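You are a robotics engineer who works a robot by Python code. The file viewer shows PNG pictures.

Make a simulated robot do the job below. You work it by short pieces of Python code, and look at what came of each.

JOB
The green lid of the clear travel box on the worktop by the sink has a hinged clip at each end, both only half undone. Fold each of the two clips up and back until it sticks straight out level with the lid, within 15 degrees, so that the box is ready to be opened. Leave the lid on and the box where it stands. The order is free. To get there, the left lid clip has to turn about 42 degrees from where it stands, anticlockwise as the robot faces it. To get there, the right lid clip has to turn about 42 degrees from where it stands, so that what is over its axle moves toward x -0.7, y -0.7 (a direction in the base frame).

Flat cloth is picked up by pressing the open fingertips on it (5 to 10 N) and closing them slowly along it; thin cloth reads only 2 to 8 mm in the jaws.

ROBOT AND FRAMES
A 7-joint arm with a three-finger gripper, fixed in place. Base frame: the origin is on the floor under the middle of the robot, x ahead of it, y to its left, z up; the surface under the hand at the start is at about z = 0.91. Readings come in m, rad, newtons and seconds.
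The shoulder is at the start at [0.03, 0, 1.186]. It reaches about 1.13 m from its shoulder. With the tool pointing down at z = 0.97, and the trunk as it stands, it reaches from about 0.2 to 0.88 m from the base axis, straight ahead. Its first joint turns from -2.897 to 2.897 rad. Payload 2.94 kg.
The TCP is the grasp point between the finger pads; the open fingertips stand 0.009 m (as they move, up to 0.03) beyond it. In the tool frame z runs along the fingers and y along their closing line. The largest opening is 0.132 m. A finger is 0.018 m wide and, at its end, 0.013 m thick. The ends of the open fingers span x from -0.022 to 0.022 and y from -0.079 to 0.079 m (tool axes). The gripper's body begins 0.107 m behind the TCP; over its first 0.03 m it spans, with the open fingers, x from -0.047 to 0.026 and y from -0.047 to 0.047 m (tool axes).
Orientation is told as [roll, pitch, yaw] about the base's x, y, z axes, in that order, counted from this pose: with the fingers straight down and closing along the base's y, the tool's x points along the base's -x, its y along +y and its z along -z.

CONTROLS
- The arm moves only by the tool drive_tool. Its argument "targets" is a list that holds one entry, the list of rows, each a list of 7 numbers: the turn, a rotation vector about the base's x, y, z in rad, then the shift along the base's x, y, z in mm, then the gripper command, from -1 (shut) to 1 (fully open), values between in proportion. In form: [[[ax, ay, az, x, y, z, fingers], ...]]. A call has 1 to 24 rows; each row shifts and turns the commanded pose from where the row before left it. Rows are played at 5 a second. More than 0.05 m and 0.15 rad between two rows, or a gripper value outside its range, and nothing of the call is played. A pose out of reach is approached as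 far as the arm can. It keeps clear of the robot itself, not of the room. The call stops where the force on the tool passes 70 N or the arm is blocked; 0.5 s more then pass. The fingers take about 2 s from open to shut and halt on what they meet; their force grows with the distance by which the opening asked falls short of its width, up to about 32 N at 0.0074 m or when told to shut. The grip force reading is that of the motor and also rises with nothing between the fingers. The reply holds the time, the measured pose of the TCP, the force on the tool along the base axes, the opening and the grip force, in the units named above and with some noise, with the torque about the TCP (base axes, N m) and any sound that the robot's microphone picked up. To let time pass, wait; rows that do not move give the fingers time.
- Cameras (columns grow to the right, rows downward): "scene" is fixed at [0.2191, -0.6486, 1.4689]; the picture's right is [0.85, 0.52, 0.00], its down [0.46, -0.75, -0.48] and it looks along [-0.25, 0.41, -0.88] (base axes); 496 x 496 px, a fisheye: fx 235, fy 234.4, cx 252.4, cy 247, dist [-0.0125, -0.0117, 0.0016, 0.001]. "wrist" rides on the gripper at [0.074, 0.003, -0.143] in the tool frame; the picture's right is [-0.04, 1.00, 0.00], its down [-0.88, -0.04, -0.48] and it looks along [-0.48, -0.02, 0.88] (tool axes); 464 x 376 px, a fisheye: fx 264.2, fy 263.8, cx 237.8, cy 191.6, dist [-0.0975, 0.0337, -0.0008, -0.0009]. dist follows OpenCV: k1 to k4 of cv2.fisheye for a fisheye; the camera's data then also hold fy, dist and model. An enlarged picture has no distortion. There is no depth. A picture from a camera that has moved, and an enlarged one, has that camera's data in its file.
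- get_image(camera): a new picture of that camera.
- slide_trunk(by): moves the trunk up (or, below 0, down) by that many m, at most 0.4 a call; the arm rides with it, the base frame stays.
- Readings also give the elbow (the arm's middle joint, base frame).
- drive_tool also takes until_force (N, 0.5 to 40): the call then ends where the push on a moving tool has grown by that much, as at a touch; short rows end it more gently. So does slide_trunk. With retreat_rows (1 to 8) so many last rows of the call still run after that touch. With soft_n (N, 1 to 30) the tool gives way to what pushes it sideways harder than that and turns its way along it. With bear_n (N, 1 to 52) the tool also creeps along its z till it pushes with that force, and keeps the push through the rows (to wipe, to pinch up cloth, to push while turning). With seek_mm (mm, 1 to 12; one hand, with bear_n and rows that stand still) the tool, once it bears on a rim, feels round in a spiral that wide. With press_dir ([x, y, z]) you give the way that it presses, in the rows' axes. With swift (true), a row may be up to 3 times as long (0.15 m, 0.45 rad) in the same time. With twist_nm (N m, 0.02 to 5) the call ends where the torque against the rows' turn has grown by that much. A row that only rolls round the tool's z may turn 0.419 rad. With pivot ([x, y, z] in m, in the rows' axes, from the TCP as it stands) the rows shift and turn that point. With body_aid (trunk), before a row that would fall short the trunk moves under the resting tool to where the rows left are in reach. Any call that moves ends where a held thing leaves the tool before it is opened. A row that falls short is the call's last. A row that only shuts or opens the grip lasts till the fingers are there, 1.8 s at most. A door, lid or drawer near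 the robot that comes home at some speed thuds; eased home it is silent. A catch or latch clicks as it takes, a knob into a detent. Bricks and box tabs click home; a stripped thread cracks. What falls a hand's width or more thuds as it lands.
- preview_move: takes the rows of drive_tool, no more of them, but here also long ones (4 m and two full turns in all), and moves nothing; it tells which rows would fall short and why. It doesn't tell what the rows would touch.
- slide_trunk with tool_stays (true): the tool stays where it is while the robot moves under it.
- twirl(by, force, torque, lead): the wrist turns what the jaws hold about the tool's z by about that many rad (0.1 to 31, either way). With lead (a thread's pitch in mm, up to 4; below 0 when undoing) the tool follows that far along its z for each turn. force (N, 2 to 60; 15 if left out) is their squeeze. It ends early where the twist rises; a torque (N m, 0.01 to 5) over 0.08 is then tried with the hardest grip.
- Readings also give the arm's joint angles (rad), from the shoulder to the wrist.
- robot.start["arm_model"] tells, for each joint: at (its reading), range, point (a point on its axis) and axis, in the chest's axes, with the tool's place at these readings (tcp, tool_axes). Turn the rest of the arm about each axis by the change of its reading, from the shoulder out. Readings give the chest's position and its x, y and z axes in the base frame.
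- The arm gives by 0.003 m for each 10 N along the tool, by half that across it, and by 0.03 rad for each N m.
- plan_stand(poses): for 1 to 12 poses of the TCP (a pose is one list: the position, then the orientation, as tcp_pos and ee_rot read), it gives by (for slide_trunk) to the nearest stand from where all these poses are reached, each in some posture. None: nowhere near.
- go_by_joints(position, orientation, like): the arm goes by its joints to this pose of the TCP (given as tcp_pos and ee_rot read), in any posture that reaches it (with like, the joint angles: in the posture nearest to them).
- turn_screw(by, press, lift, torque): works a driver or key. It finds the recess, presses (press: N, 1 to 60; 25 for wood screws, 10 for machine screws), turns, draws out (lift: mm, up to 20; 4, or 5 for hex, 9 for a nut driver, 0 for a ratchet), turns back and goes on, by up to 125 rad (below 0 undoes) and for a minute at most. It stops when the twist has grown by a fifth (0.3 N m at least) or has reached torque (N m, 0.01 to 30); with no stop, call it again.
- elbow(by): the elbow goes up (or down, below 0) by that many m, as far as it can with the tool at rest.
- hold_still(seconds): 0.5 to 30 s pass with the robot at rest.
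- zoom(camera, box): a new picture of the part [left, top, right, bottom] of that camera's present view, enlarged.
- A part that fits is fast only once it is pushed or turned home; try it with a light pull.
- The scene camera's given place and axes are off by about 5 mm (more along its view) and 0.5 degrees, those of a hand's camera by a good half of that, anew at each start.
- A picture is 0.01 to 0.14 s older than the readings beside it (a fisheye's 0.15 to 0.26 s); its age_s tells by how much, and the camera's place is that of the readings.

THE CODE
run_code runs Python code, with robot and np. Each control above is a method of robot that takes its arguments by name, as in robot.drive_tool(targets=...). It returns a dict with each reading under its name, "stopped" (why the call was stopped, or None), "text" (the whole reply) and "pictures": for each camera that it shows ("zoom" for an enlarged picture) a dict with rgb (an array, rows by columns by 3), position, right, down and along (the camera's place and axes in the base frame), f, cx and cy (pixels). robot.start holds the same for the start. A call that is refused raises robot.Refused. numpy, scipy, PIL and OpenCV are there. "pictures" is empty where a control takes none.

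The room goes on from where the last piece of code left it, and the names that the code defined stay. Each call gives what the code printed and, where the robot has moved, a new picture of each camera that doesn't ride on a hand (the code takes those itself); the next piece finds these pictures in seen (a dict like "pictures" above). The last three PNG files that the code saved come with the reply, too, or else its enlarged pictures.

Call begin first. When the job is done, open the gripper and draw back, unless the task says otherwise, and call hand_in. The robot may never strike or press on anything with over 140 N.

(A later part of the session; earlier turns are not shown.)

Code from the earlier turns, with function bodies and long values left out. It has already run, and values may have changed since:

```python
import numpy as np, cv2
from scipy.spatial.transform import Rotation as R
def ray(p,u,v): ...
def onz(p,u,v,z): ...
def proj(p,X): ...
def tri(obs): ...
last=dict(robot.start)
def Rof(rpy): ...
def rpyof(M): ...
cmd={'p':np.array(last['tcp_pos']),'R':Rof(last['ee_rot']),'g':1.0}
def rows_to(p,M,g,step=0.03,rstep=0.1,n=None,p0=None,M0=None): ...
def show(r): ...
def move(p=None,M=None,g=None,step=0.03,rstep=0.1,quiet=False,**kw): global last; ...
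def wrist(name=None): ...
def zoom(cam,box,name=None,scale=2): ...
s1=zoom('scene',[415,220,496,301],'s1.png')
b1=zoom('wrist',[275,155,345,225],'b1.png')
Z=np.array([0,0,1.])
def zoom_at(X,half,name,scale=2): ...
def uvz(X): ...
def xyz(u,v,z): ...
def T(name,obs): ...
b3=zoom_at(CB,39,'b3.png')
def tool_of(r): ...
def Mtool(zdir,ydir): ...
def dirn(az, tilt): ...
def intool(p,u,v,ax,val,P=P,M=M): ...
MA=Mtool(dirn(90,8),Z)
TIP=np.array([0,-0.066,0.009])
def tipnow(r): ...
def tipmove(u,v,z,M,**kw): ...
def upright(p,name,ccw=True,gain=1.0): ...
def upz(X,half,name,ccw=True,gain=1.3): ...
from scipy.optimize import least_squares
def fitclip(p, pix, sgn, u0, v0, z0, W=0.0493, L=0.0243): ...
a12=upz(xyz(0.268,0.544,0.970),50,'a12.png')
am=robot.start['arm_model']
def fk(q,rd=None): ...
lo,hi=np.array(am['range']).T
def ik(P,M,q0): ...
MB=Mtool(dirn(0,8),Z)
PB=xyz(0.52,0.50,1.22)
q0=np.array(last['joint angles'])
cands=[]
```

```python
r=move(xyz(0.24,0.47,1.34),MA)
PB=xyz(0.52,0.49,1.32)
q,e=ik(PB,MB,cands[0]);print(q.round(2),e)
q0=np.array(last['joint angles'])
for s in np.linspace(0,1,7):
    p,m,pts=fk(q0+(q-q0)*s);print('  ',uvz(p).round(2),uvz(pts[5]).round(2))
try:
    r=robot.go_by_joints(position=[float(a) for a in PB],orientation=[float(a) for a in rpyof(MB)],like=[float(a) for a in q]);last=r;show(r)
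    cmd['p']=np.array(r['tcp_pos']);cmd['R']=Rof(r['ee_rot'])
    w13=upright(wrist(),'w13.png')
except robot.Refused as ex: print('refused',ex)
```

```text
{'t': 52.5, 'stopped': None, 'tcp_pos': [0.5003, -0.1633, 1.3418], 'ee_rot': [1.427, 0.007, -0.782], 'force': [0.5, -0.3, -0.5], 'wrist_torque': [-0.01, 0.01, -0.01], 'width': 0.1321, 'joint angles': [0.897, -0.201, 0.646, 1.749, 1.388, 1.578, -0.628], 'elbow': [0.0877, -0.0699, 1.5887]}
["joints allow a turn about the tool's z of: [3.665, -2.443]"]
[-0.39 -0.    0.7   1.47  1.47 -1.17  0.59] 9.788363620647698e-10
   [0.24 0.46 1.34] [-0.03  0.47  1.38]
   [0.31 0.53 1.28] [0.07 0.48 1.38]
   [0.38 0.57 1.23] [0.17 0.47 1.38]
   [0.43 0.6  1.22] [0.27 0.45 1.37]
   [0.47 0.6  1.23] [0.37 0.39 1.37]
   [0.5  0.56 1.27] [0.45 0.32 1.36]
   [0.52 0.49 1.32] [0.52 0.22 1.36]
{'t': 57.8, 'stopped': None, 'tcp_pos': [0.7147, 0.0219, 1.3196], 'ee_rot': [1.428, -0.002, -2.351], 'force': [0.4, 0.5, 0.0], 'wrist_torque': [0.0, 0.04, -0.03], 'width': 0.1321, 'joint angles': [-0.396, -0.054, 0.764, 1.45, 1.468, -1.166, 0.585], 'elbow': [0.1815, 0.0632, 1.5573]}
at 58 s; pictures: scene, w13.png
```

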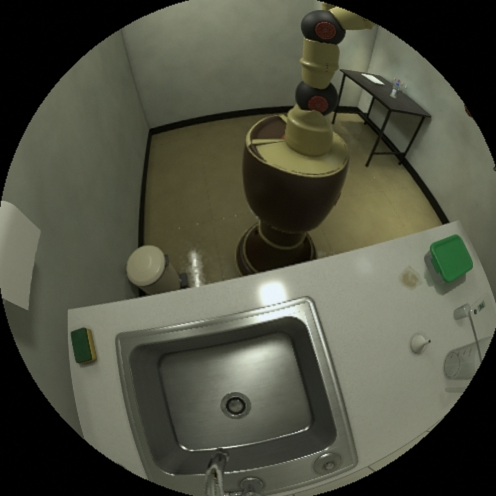

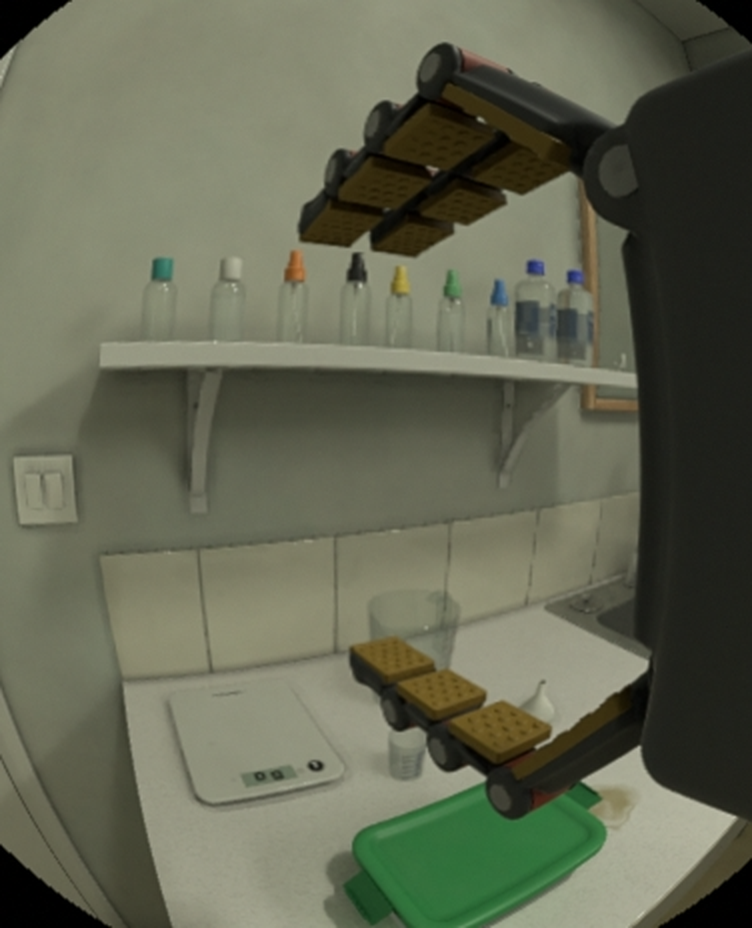

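```python
MB=Mtool(dirn(0,3),Z)
P1=xyz(0.535,0.50,1.05)-MB@TIP;P2=xyz(0.535,0.50,0.95)-MB@TIP;P3=xyz(0.503,0.55,0.95)-MB@TIP
print(robot.preview_move(targets=[rows_to(P1,MB,1,n=8)+rows_to(P2,MB,1,n=4,p0=P1,M0=MB)+rows_to(P3,MB,1,n=3,p0=P2,M0=MB)])['text'])
r=tipmove(0.535,0.50,1.05,MB,step=0.025)
r=robot.hold_still(seconds=0.6)
b14=upz(xyz(0.493,0.541,0.97),45,'b14.png')
r=tipmove(0.535,0.50,0.975,MB,step=0.015,until_force=4)
r=robot.hold_still(seconds=0.6)
b15=upz(xyz(0.50,0.53,0.97),55,'b15.png')
w15=upright(wrist(),'w15.png')
```

```text
every row is in reach
{'t': 60.1, 'stopped': None, 'tcp_pos': [0.7265, 0.027, 1.1167], 'ee_rot': [1.521, 0.001, -2.362], 'force': [0.3, 0.7, 0.2], 'wrist_torque': [0.02, 0.02, -0.03], 'width': 0.1321, 'joint angles': [-0.405, 0.244, 0.958, 1.33, 1.285, -1.319, 0.997], 'elbow': [0.287, 0.1106, 1.4478]}
["joints allow a turn about the tool's z of: [2.269, -4.014]"]
tip uvz [0.5328 0.5003 1.0503]
{'t': 64.1, 'stopped': None, 'tcp_pos': [0.7278, 0.0293, 1.0399], 'ee_rot': [1.521, 0.0, -2.361], 'force': [0.8, 0.4, 0.4], 'wrist_torque': [-0.02, 0.0, -0.01], 'width': 0.1321, 'joint angles': [-0.405, 0.384, 0.997, 1.251, 1.262, -1.347, 1.094], 'elbow': [0.3172, 0.1219, 1.4015]}
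["joints allow a turn about the tool's z of: [2.094, -4.189]"]
tip uvz [0.5353 0.4996 0.9735]
at 65 s; pictures: scene, b14.png, b15.png, w15.png
```

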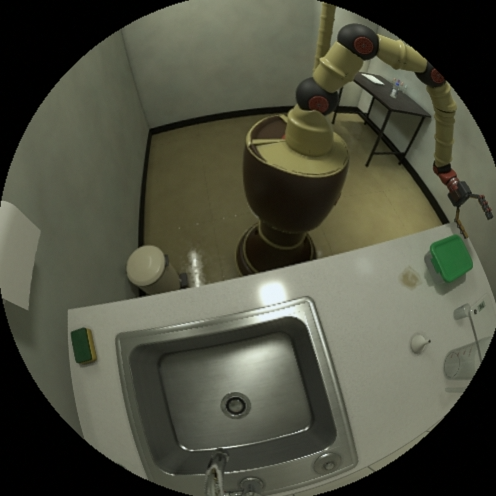

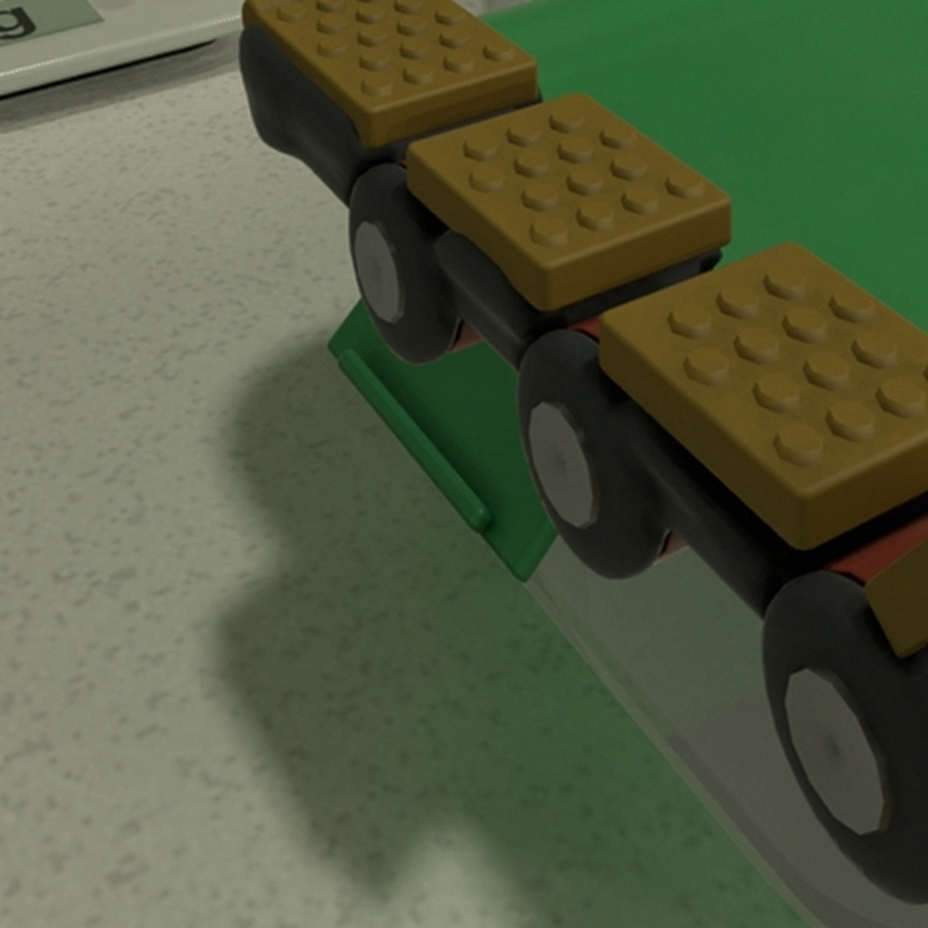

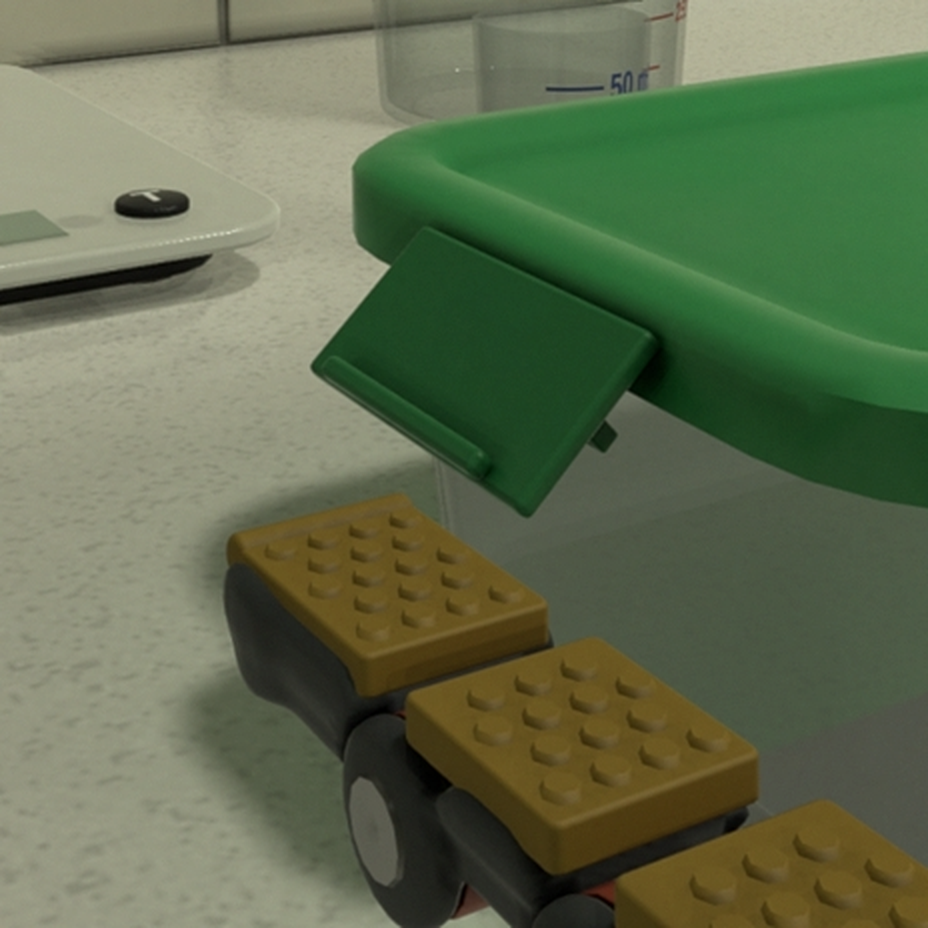

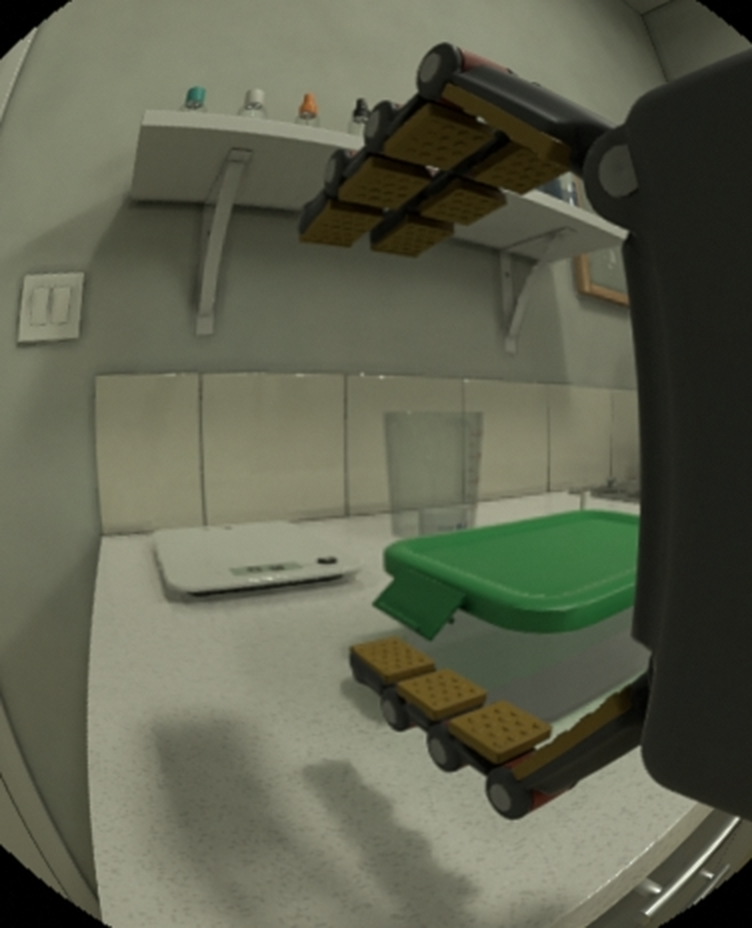

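```python
fitclip(b15,[(650,336),(428,228),(521,509),(312,365)],1,.484,.541,.978)
T('tip near',[(b14,522,575),(b15,521,509)])
T('tip far',[(b14,329,344),(b15,312,365)])
T('tip near',[(b1,557,285),(b3,510,209),(b14,522,575),(b15,521,509)])
T('tip far',[(b1,517,617),(b3,531,586),(b14,329,344),(b15,312,365)])
T('root near',[(b1,447,337),(b3,337,287),(b15,650,336)])
T('root far',[(b1,410,687),(b3,368,673),(b15,428,228)])
r=tipmove(0.528,0.545,0.95,MB,step=0.008,until_force=3)
r=robot.hold_still(seconds=0.6);print(tipnow(r))
b16=upz(xyz(0.50,0.535,0.965),55,'b16.png')
```

```text
root [0.4806 0.5418 0.9783] angle deg -41.6 res 2.2
tip near [0.4972 0.5182 0.9611] [0.0006 0.0006]
tip far [0.4977 0.568  0.9616] [0.0004 0.0004]
tip near [0.5006 0.5156 0.9645] [0.0025 0.001  0.002  0.0015]
tip far [0.5007 0.5643 0.9647] [0.002  0.0008 0.0013 0.0012]
root near [0.4837 0.5158 0.98  ] [0.0012 0.0005 0.0017]
root far [0.4833 0.5649 0.98  ] [0.0018 0.0006 0.0018]
{'t': 67.3, 'stopped': None, 'tcp_pos': [0.7559, -0.008, 1.0146], 'ee_rot': [1.52, 0.0, -2.361], 'force': [-0.4, -0.4, 0.2], 'wrist_torque': [0.02, 0.01, 0.0], 'width': 0.1321, 'joint angles': [-0.326, 0.459, 0.991, 1.192, 1.187, -1.314, 1.117], 'elbow': [0.3395, 0.1074, 1.3791]}
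["joints allow a turn about the tool's z of: [2.094, -4.189]"]
tip uvz [0.5288 0.5458 0.9482]
[0.52867665 0.54579608 0.94822816]
at 68 s; pictures: scene, b16.png
```

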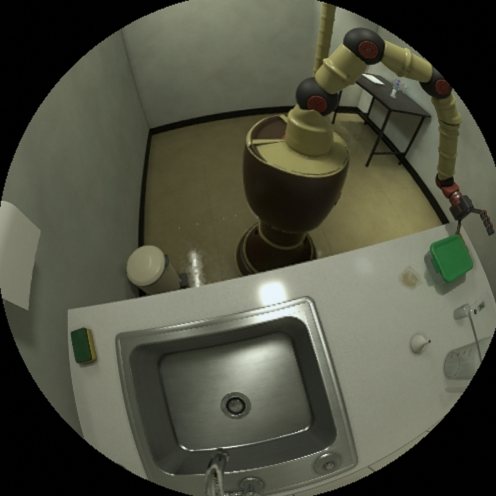

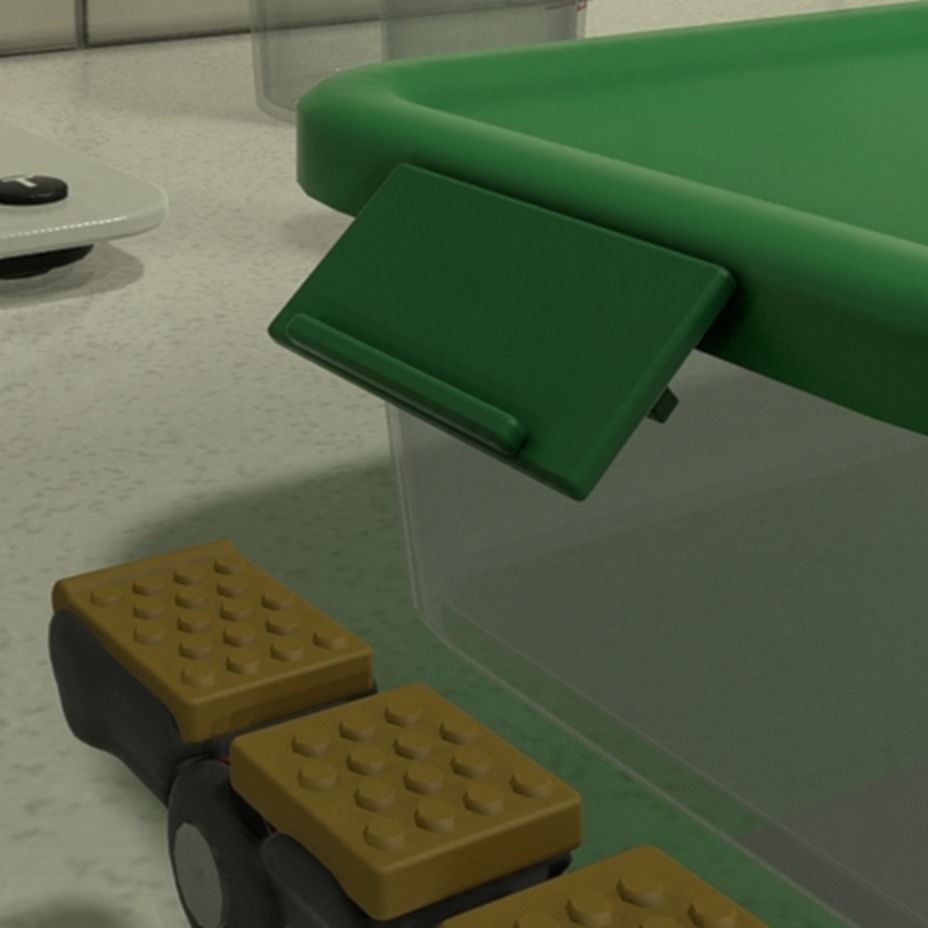

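```python
x=fitclip(b16,[(724,272),(405,164),(574,492),(268,328)],1,.484,.541,.978)
r=tipmove(0.5015,0.541,0.951,MB,step=0.004,until_force=3)
r=robot.hold_still(seconds=0.6);print(tipnow(r))
b17=upz(xyz(0.497,0.535,0.965),55,'b17.png')
```

```text
root [0.4808 0.5405 0.9793] angle deg -42.2 res 4.2
{'t': 69.8, 'stopped': None, 'tcp_pos': [0.7326, -0.0252, 1.016], 'ee_rot': [1.52, 0.0, -2.361], 'force': [0.6, -0.1, -0.3], 'wrist_torque': [0.0, -0.01, 0.04], 'width': 0.1321, 'joint angles': [-0.309, 0.403, 1.028, 1.253, 1.162, -1.323, 1.161], 'elbow': [0.3312, 0.0935, 1.3862]}
["joints allow a turn about the tool's z of: [2.094, -4.189]"]
tip uvz [0.5002 0.5415 0.9496]
[0.50088735 0.54035136 0.95072816]
at 70 s; pictures: scene, b17.png
```

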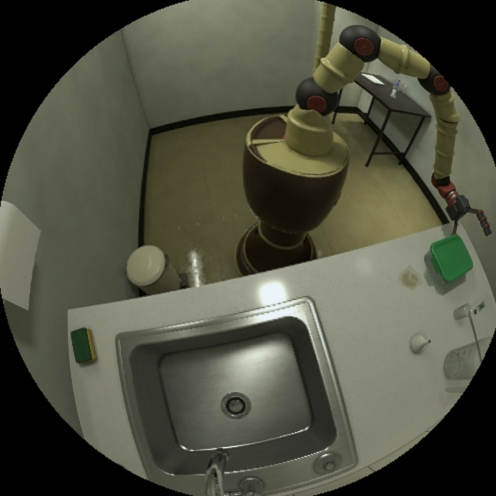

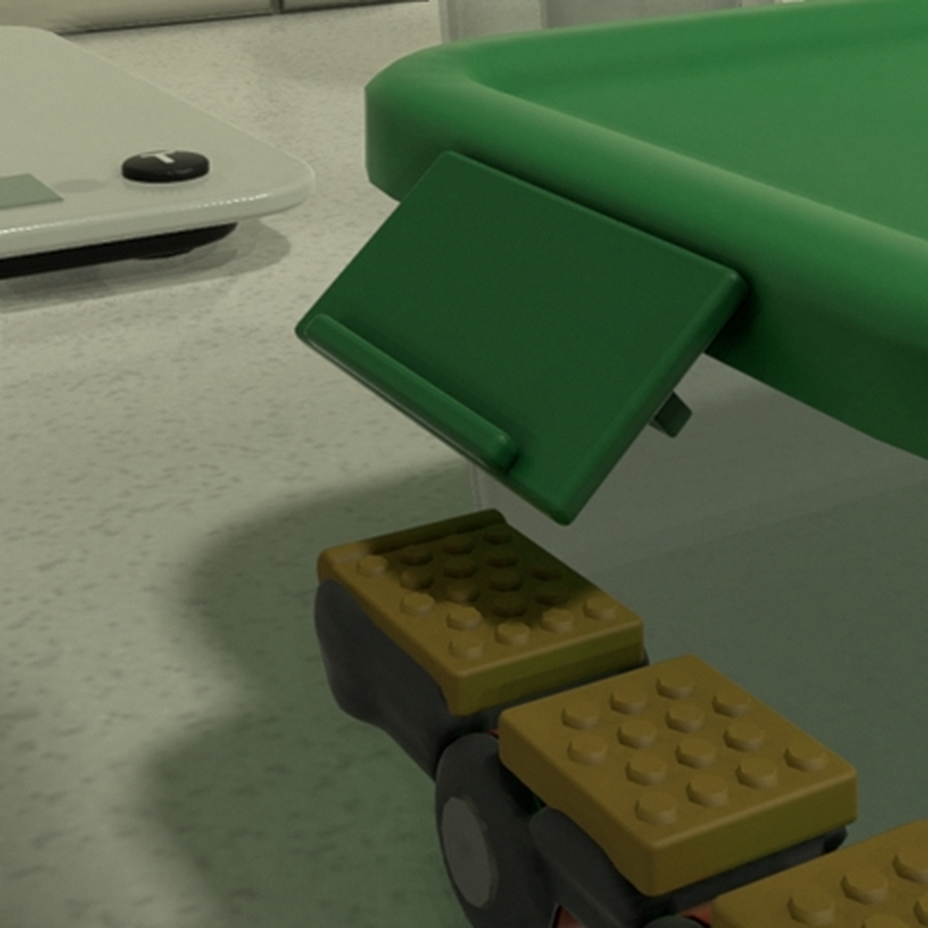

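```python
r=tipmove(0.5005,0.541,0.957,MB,step=0.002,until_force=3)
if not r['stopped']:
    r=tipmove(0.506,0.541,0.966,MB,step=0.0015,until_force=3)
r=robot.hold_still(seconds=0.8);show(r);print(tipnow(r))
b18=upz(xyz(0.497,0.535,0.968),55,'b18.png')
```

```text
{'t': 71.7, 'stopped': None, 'tcp_pos': [0.7322, -0.0265, 1.0223], 'ee_rot': [1.52, 0.0, -2.361], 'force': [0.5, 0.9, -0.6], 'wrist_torque': [-0.01, 0.01, 0.0], 'width': 0.1321, 'joint angles': [-0.309, 0.387, 1.026, 1.264, 1.162, -1.321, 1.154], 'elbow': [0.3265, 0.0967, 1.3898]}
["joints allow a turn about the tool's z of: [2.094, -4.189]"]
tip uvz [0.499  0.5421 0.9559]
{'t': 73.6, 'stopped': None, 'tcp_pos': [0.7355, -0.022, 1.0312], 'ee_rot': [1.52, 0.001, -2.361], 'force': [-0.3, 0.2, -0.2], 'wrist_torque': [0.07, -0.01, -0.02], 'width': 0.1321, 'joint angles': [-0.314, 0.379, 1.018, 1.265, 1.173, -1.316, 1.136], 'elbow': [0.3236, 0.0947, 1.3967]}
["joints allow a turn about the tool's z of: [2.094, -4.189]"]
tip uvz [0.5046 0.5413 0.9648]
{'t': 74.4, 'stopped': None, 'tcp_pos': [0.7356, -0.022, 1.0311], 'ee_rot': [1.52, 0.0, -2.361], 'force': [0.0, 0.6, -0.4], 'wrist_torque': [0.0, -0.01, -0.01], 'width': 0.1321, 'joint angles': [-0.314, 0.379, 1.018, 1.265, 1.173, -1.316, 1.136], 'elbow': [0.3236, 0.0947, 1.3967]}
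['mean force: [-0.22, 0.25, -0.46]']
[0.50456431 0.54134131 0.96472816]
at 74 s; pictures: scene, b18.png
```

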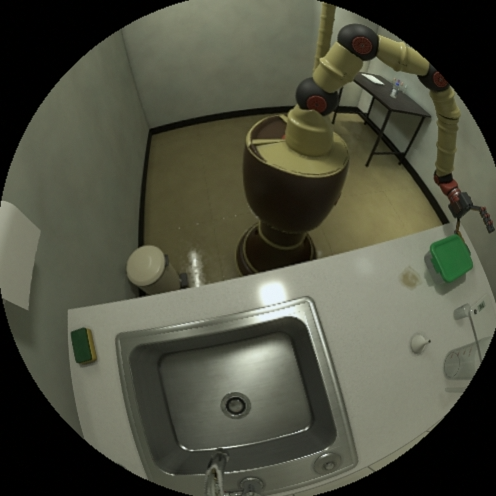

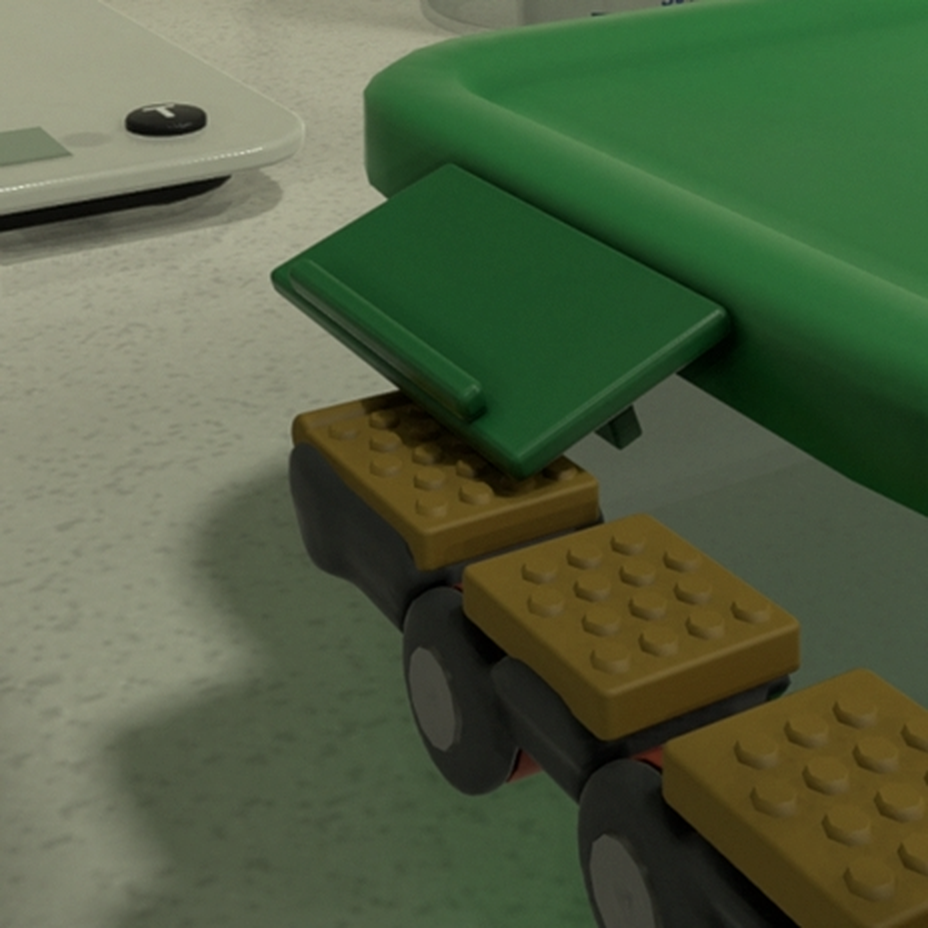

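```python
x=fitclip(b18,[(722,310),(451,164),(517,463),(272,274)],1,.484,.541,.978)
dz=float(np.clip(-0.0243*np.sin(x[3]),0,0.011));print(dz)
r=tipmove(0.5082,0.541,0.966+dz,MB,step=0.0015,until_force=3)
r=robot.hold_still(seconds=0.8);show(r);print(tipnow(r))
b19=upz(xyz(0.497,0.535,0.972),55,'b19.png')
```

```text
root [0.4792 0.5418 0.9789] angle deg -21.0 res 3.8
0.008690236840187668
{'t': 76.0, 'stopped': None, 'tcp_pos': [0.7373, -0.0199, 1.0406], 'ee_rot': [1.52, 0.0, -2.361], 'force': [0.5, -1.2, 0.7], 'wrist_torque': [0.02, 0.0, 0.0], 'width': 0.1321, 'joint angles': [-0.316, 0.367, 1.009, 1.269, 1.178, -1.311, 1.119], 'elbow': [0.3216, 0.0964, 1.4031]}
["joints allow a turn about the tool's z of: [2.094, -4.189]"]
tip uvz [0.5073 0.5411 0.9742]
{'t': 76.8, 'stopped': None, 'tcp_pos': [0.7373, -0.0199, 1.0404], 'ee_rot': [1.52, 0.0, -2.361], 'force': [-0.8, -1.2, -0.1], 'wrist_torque': [0.03, -0.02, 0.01], 'width': 0.1321, 'joint angles': [-0.316, 0.367, 1.009, 1.269, 1.178, -1.311, 1.121], 'elbow': [0.3216, 0.0964, 1.4031]}
['mean force: [-0.08, -0.23, -0.43]']
[0.50725131 0.54105846 0.97402816]
at 77 s; pictures: scene, b19.png
```

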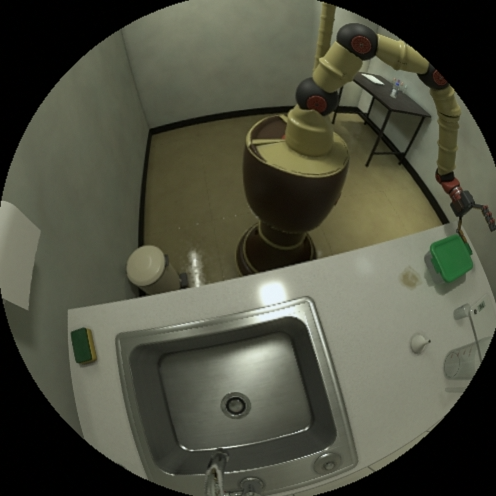

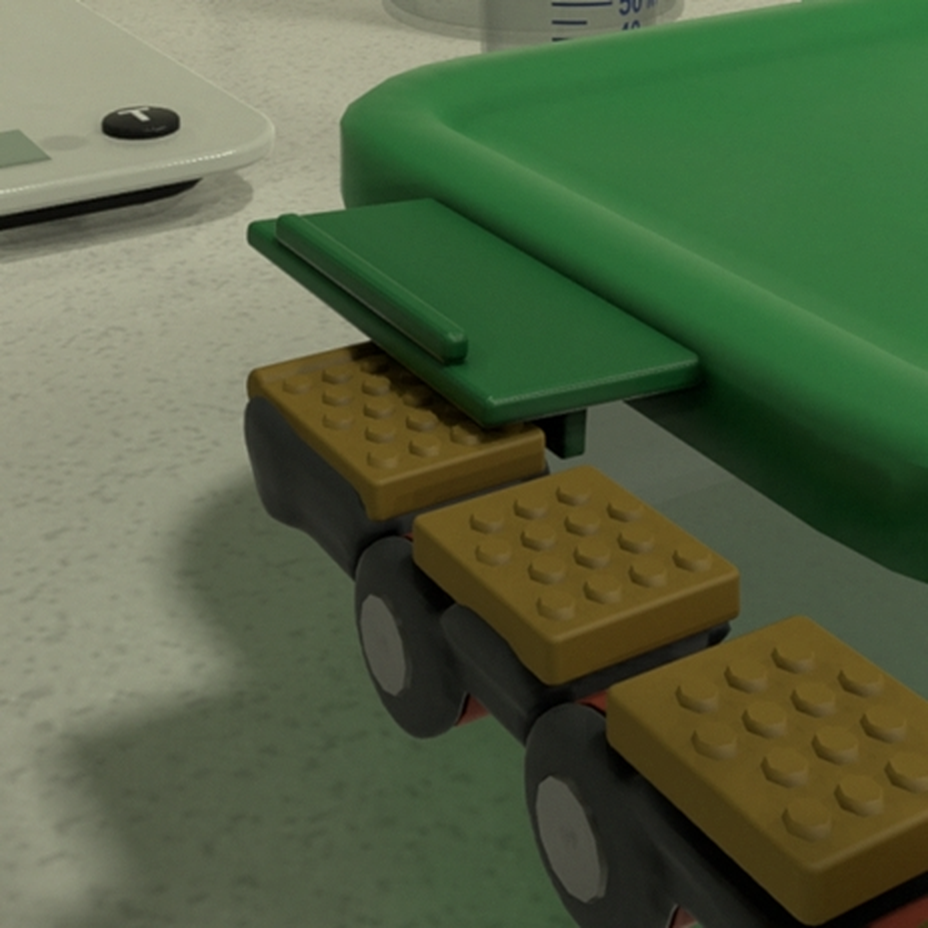

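```python
x=fitclip(b19,[(694,358),(430,198),(490,404),(250,224)],1,.484,.541,.978)
r=tipmove(0.5095,0.541,0.962,MB,step=0.003,until_force=3)
r=tipmove(0.545,0.53,0.962,MB,step=0.008,until_force=3)
r=robot.hold_still(seconds=3)
b20=upz(xyz(0.497,0.535,0.972),55,'b20.png')
```

```text
root [0.4784 0.5434 0.9781] angle deg 3.5 res 5.5
{'t': 78.2, 'stopped': None, 'tcp_pos': [0.7378, -0.0185, 1.0264], 'ee_rot': [1.52, 0.0, -2.361], 'force': [-0.1, 0.1, -0.3], 'wrist_torque': [0.0, 0.02, -0.02], 'width': 0.1321, 'joint angles': [-0.318, 0.398, 1.012, 1.25, 1.176, -1.318, 1.134], 'elbow': [0.3279, 0.0993, 1.3928]}
["joints allow a turn about the tool's z of: [2.094, -4.189]"]
tip uvz [0.5086 0.5404 0.96  ]
{'t': 80.1, 'stopped': None, 'tcp_pos': [0.7555, 0.014, 1.0285], 'ee_rot': [1.52, 0.0, -2.361], 'force': [0.2, 0.5, -0.5], 'wrist_torque': [-0.01, 0.0, 0.01], 'width': 0.1321, 'joint angles': [-0.361, 0.457, 0.97, 1.187, 1.229, -1.321, 1.082], 'elbow': [0.3348, 0.1146, 1.3811]}
["joints allow a turn about the tool's z of: [2.094, -4.189]"]
tip uvz [0.5441 0.53   0.9621]
at 83 s; pictures: scene, b20.png
```

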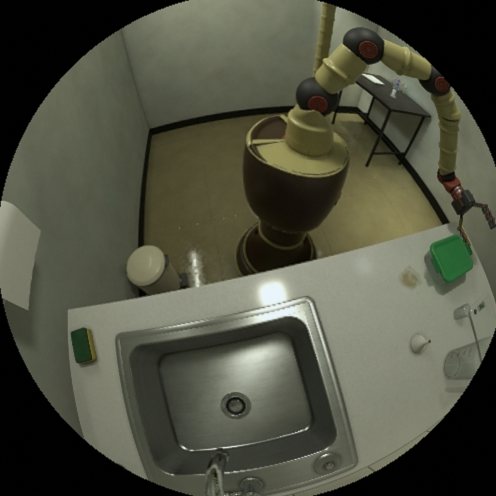

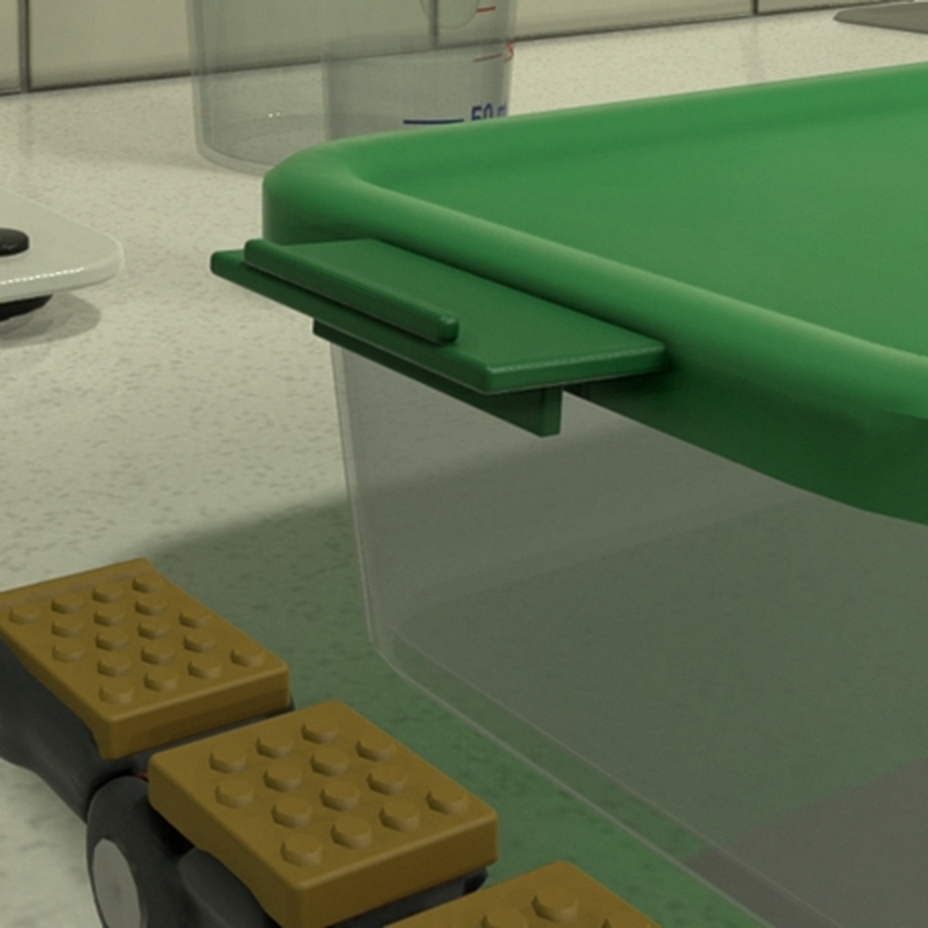

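```python
x=fitclip(b20,[(662,347),(374,238),(489,370),(213,255)],1,.484,.541,.978)
r=tipmove(0.55,0.44,0.975,MB,step=0.02,until_force=5)
r=tipmove(0.55,0.42,1.04,MB,step=0.02)
r=tipmove(0.44,0.40,1.04,MB,step=0.02)
r=robot.hold_still(seconds=5)
w21=upright(wrist(),'w21.png')
a21=upz(xyz(0.27,0.543,0.975),25,'a21.png')
s21=zoom('scene',[415,220,496,301],'s21.png')
```

```text
root [0.4777 0.5424 0.9796] angle deg 3.8 res 3.7
{'t': 87.3, 'stopped': None, 'tcp_pos': [0.6964, 0.0803, 1.0401], 'ee_rot': [1.52, 0.0, -2.361], 'force': [-0.4, 0.0, 0.3], 'wrist_torque': [0.03, 0.01, 0.02], 'width': 0.1321, 'joint angles': [-0.515, 0.375, 0.998, 1.272, 1.36, -1.4, 1.091], 'elbow': [0.3, 0.1513, 1.4038]}
["joints allow a turn about the tool's z of: [2.094, -4.189]"]
tip uvz [0.5492 0.4413 0.9737]
{'t': 88.4, 'stopped': None, 'tcp_pos': [0.6795, 0.0958, 1.1061], 'ee_rot': [1.516, 0.001, -2.36], 'force': [0.0, 0.2, -0.8], 'wrist_torque': [0.02, 0.02, -0.01], 'width': 0.1321, 'joint angles': [-0.553, 0.244, 0.965, 1.354, 1.407, -1.401, 1.007], 'elbow': [0.2682, 0.1453, 1.4497]}
["joints allow a turn about the tool's z of: [2.269, -4.014]"]
tip uvz [0.5483 0.4181 1.0397]
{'t': 90.1, 'stopped': None, 'tcp_pos': [0.5921, 0.0315, 1.1059], 'ee_rot': [1.518, 0.001, -2.358], 'force': [-0.3, 0.5, 0.2], 'wrist_torque': [-0.02, 0.01, 0.0], 'width': 0.1321, 'joint angles': [-0.536, 0.012, 1.075, 1.627, 1.367, -1.422, 1.159], 'elbow': [0.2178, 0.1128, 1.4813]}
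["joints allow a turn about the tool's z of: [2.094, -4.363]"]
tip uvz [0.441  0.4019 1.0395]
at 95 s; pictures: scene, w21.png, a21.png, s21.png
```

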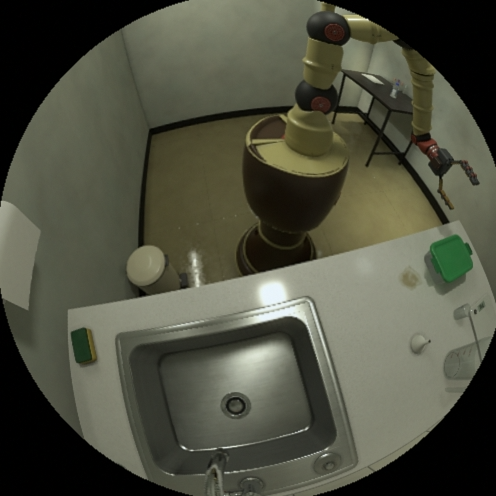

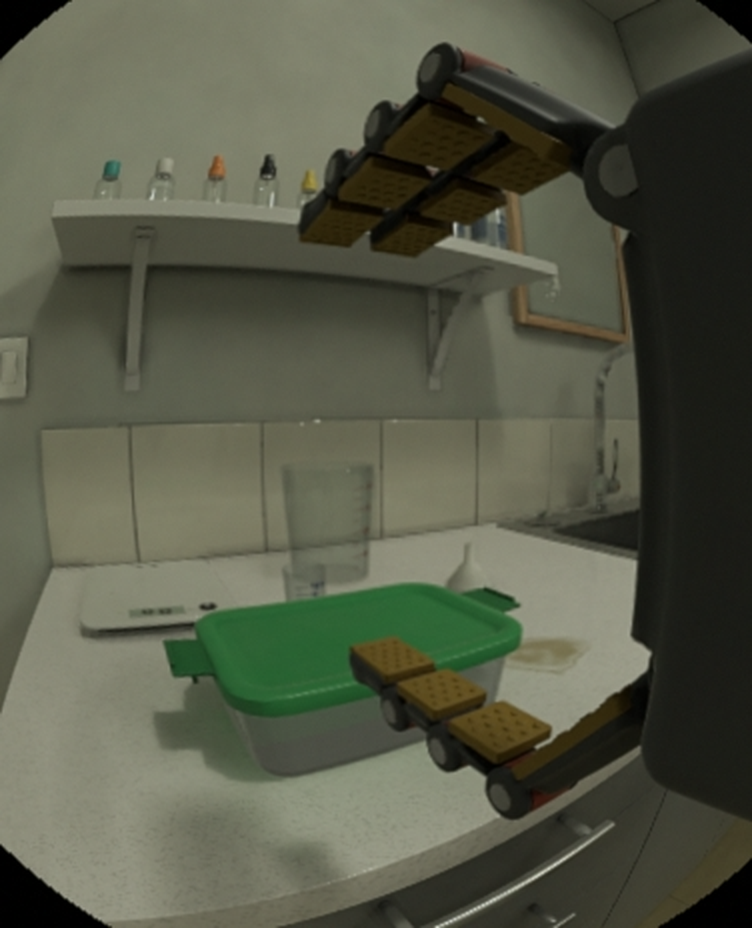

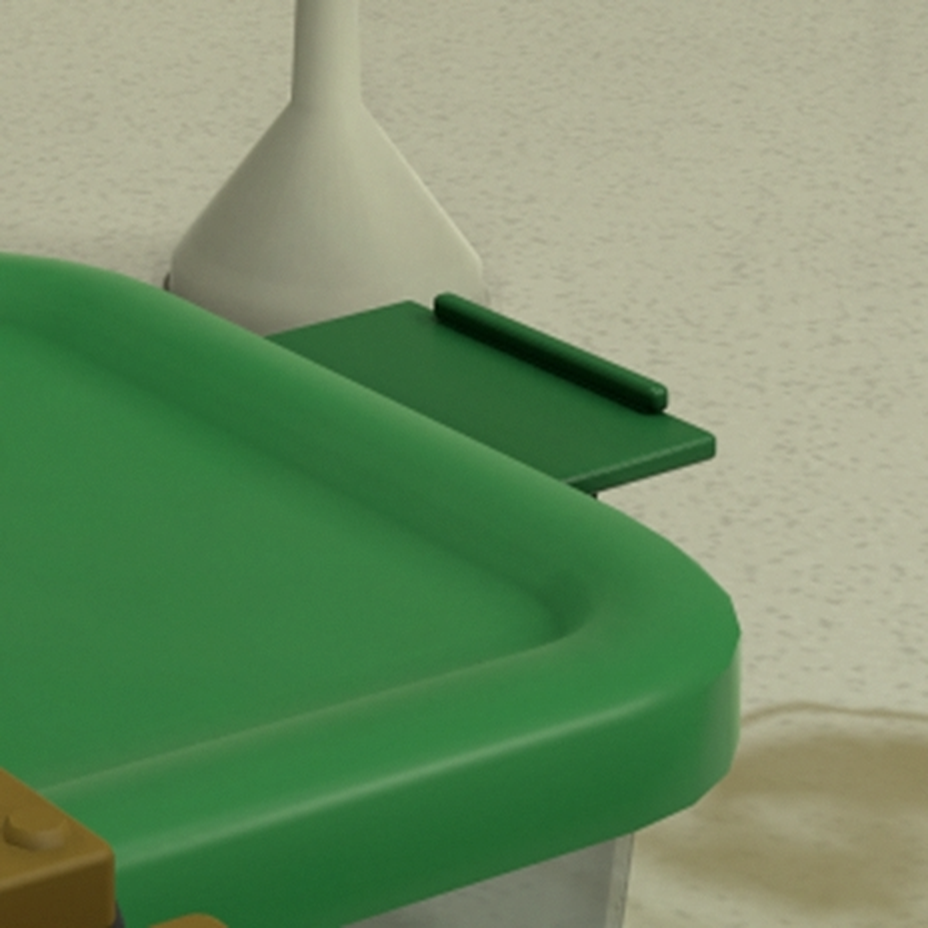

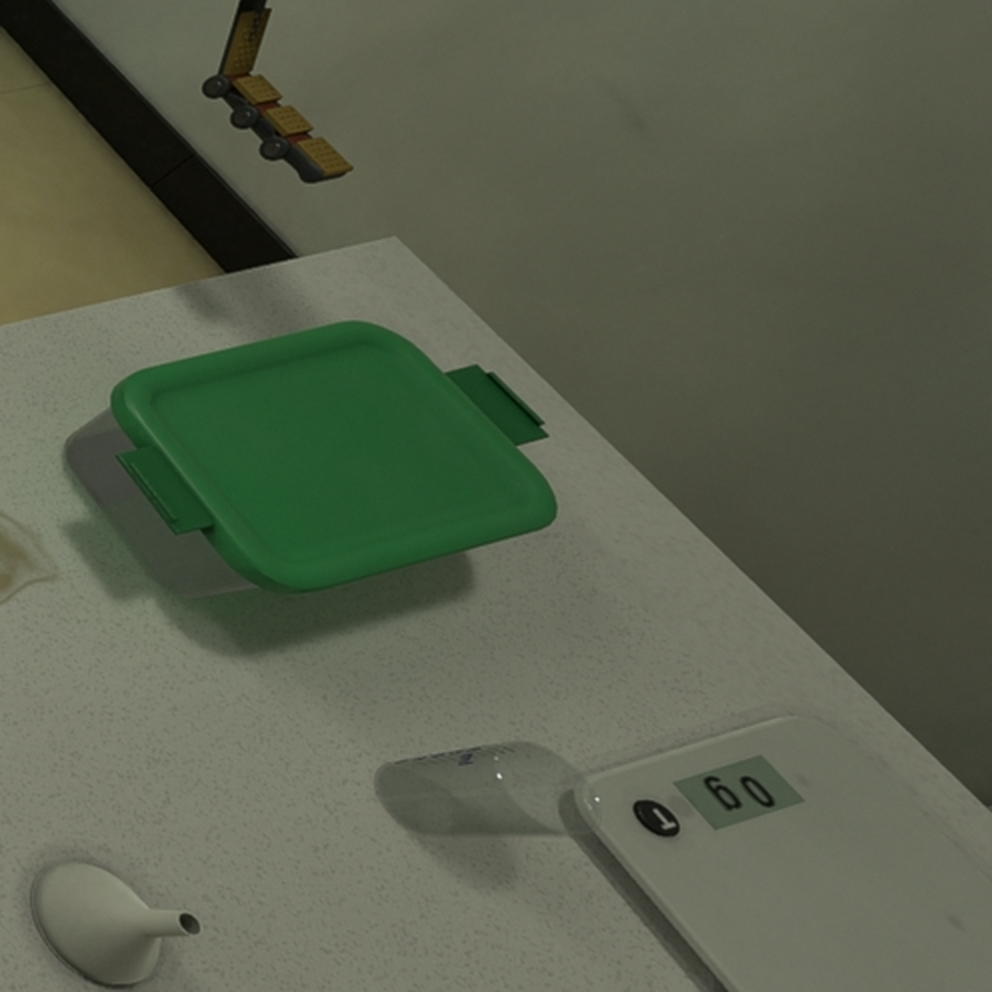

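```python
print('box shift',(onz(s21,556/2,508/2,0.975)-onz(s1,554/2,508/2,0.975)).round(4),(onz(s21,111/2,400/2,0.975)-onz(s1,108/2,400/2,0.975)).round(4))
r=tipmove(0.46,0.39,1.16,MB,step=0.025)
r=robot.hold_still(seconds=2)
s22=zoom('scene',[415,220,496,301],'s22.png')
```

```text
box shift [0.0009 0.0006 0.    ] [0.0015 0.0009 0.    ]
{'t': 96.6, 'stopped': None, 'tcp_pos': [0.5994, 0.0512, 1.2234], 'ee_rot': [1.516, 0.0, -2.362], 'force': [0.4, 0.5, 0.4], 'wrist_torque': [-0.02, -0.01, 0.0], 'width': 0.1321, 'joint angles': [-0.565, -0.134, 0.927, 1.682, 1.433, -1.396, 0.915], 'elbow': [0.1645, 0.0834, 1.5423]}
["joints allow a turn about the tool's z of: [2.269, -4.014]"]
tip uvz [0.46  0.393 1.157]
at 99 s; pictures: scene, s22.png
```

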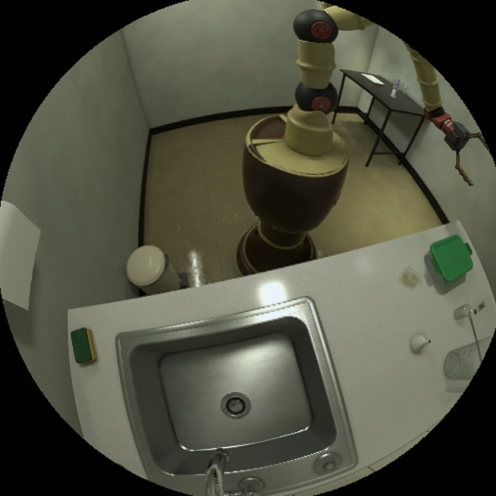

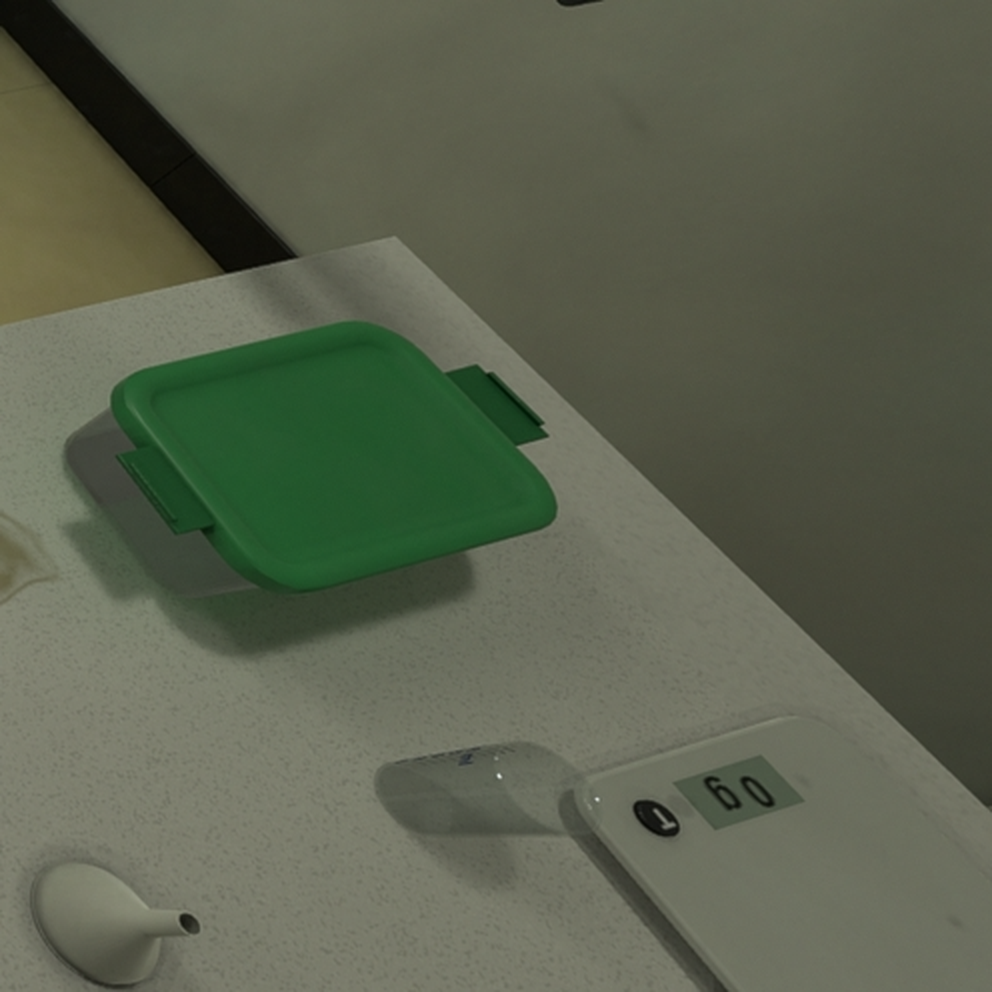

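Request:
hand_in()

```text
Handed in.
```

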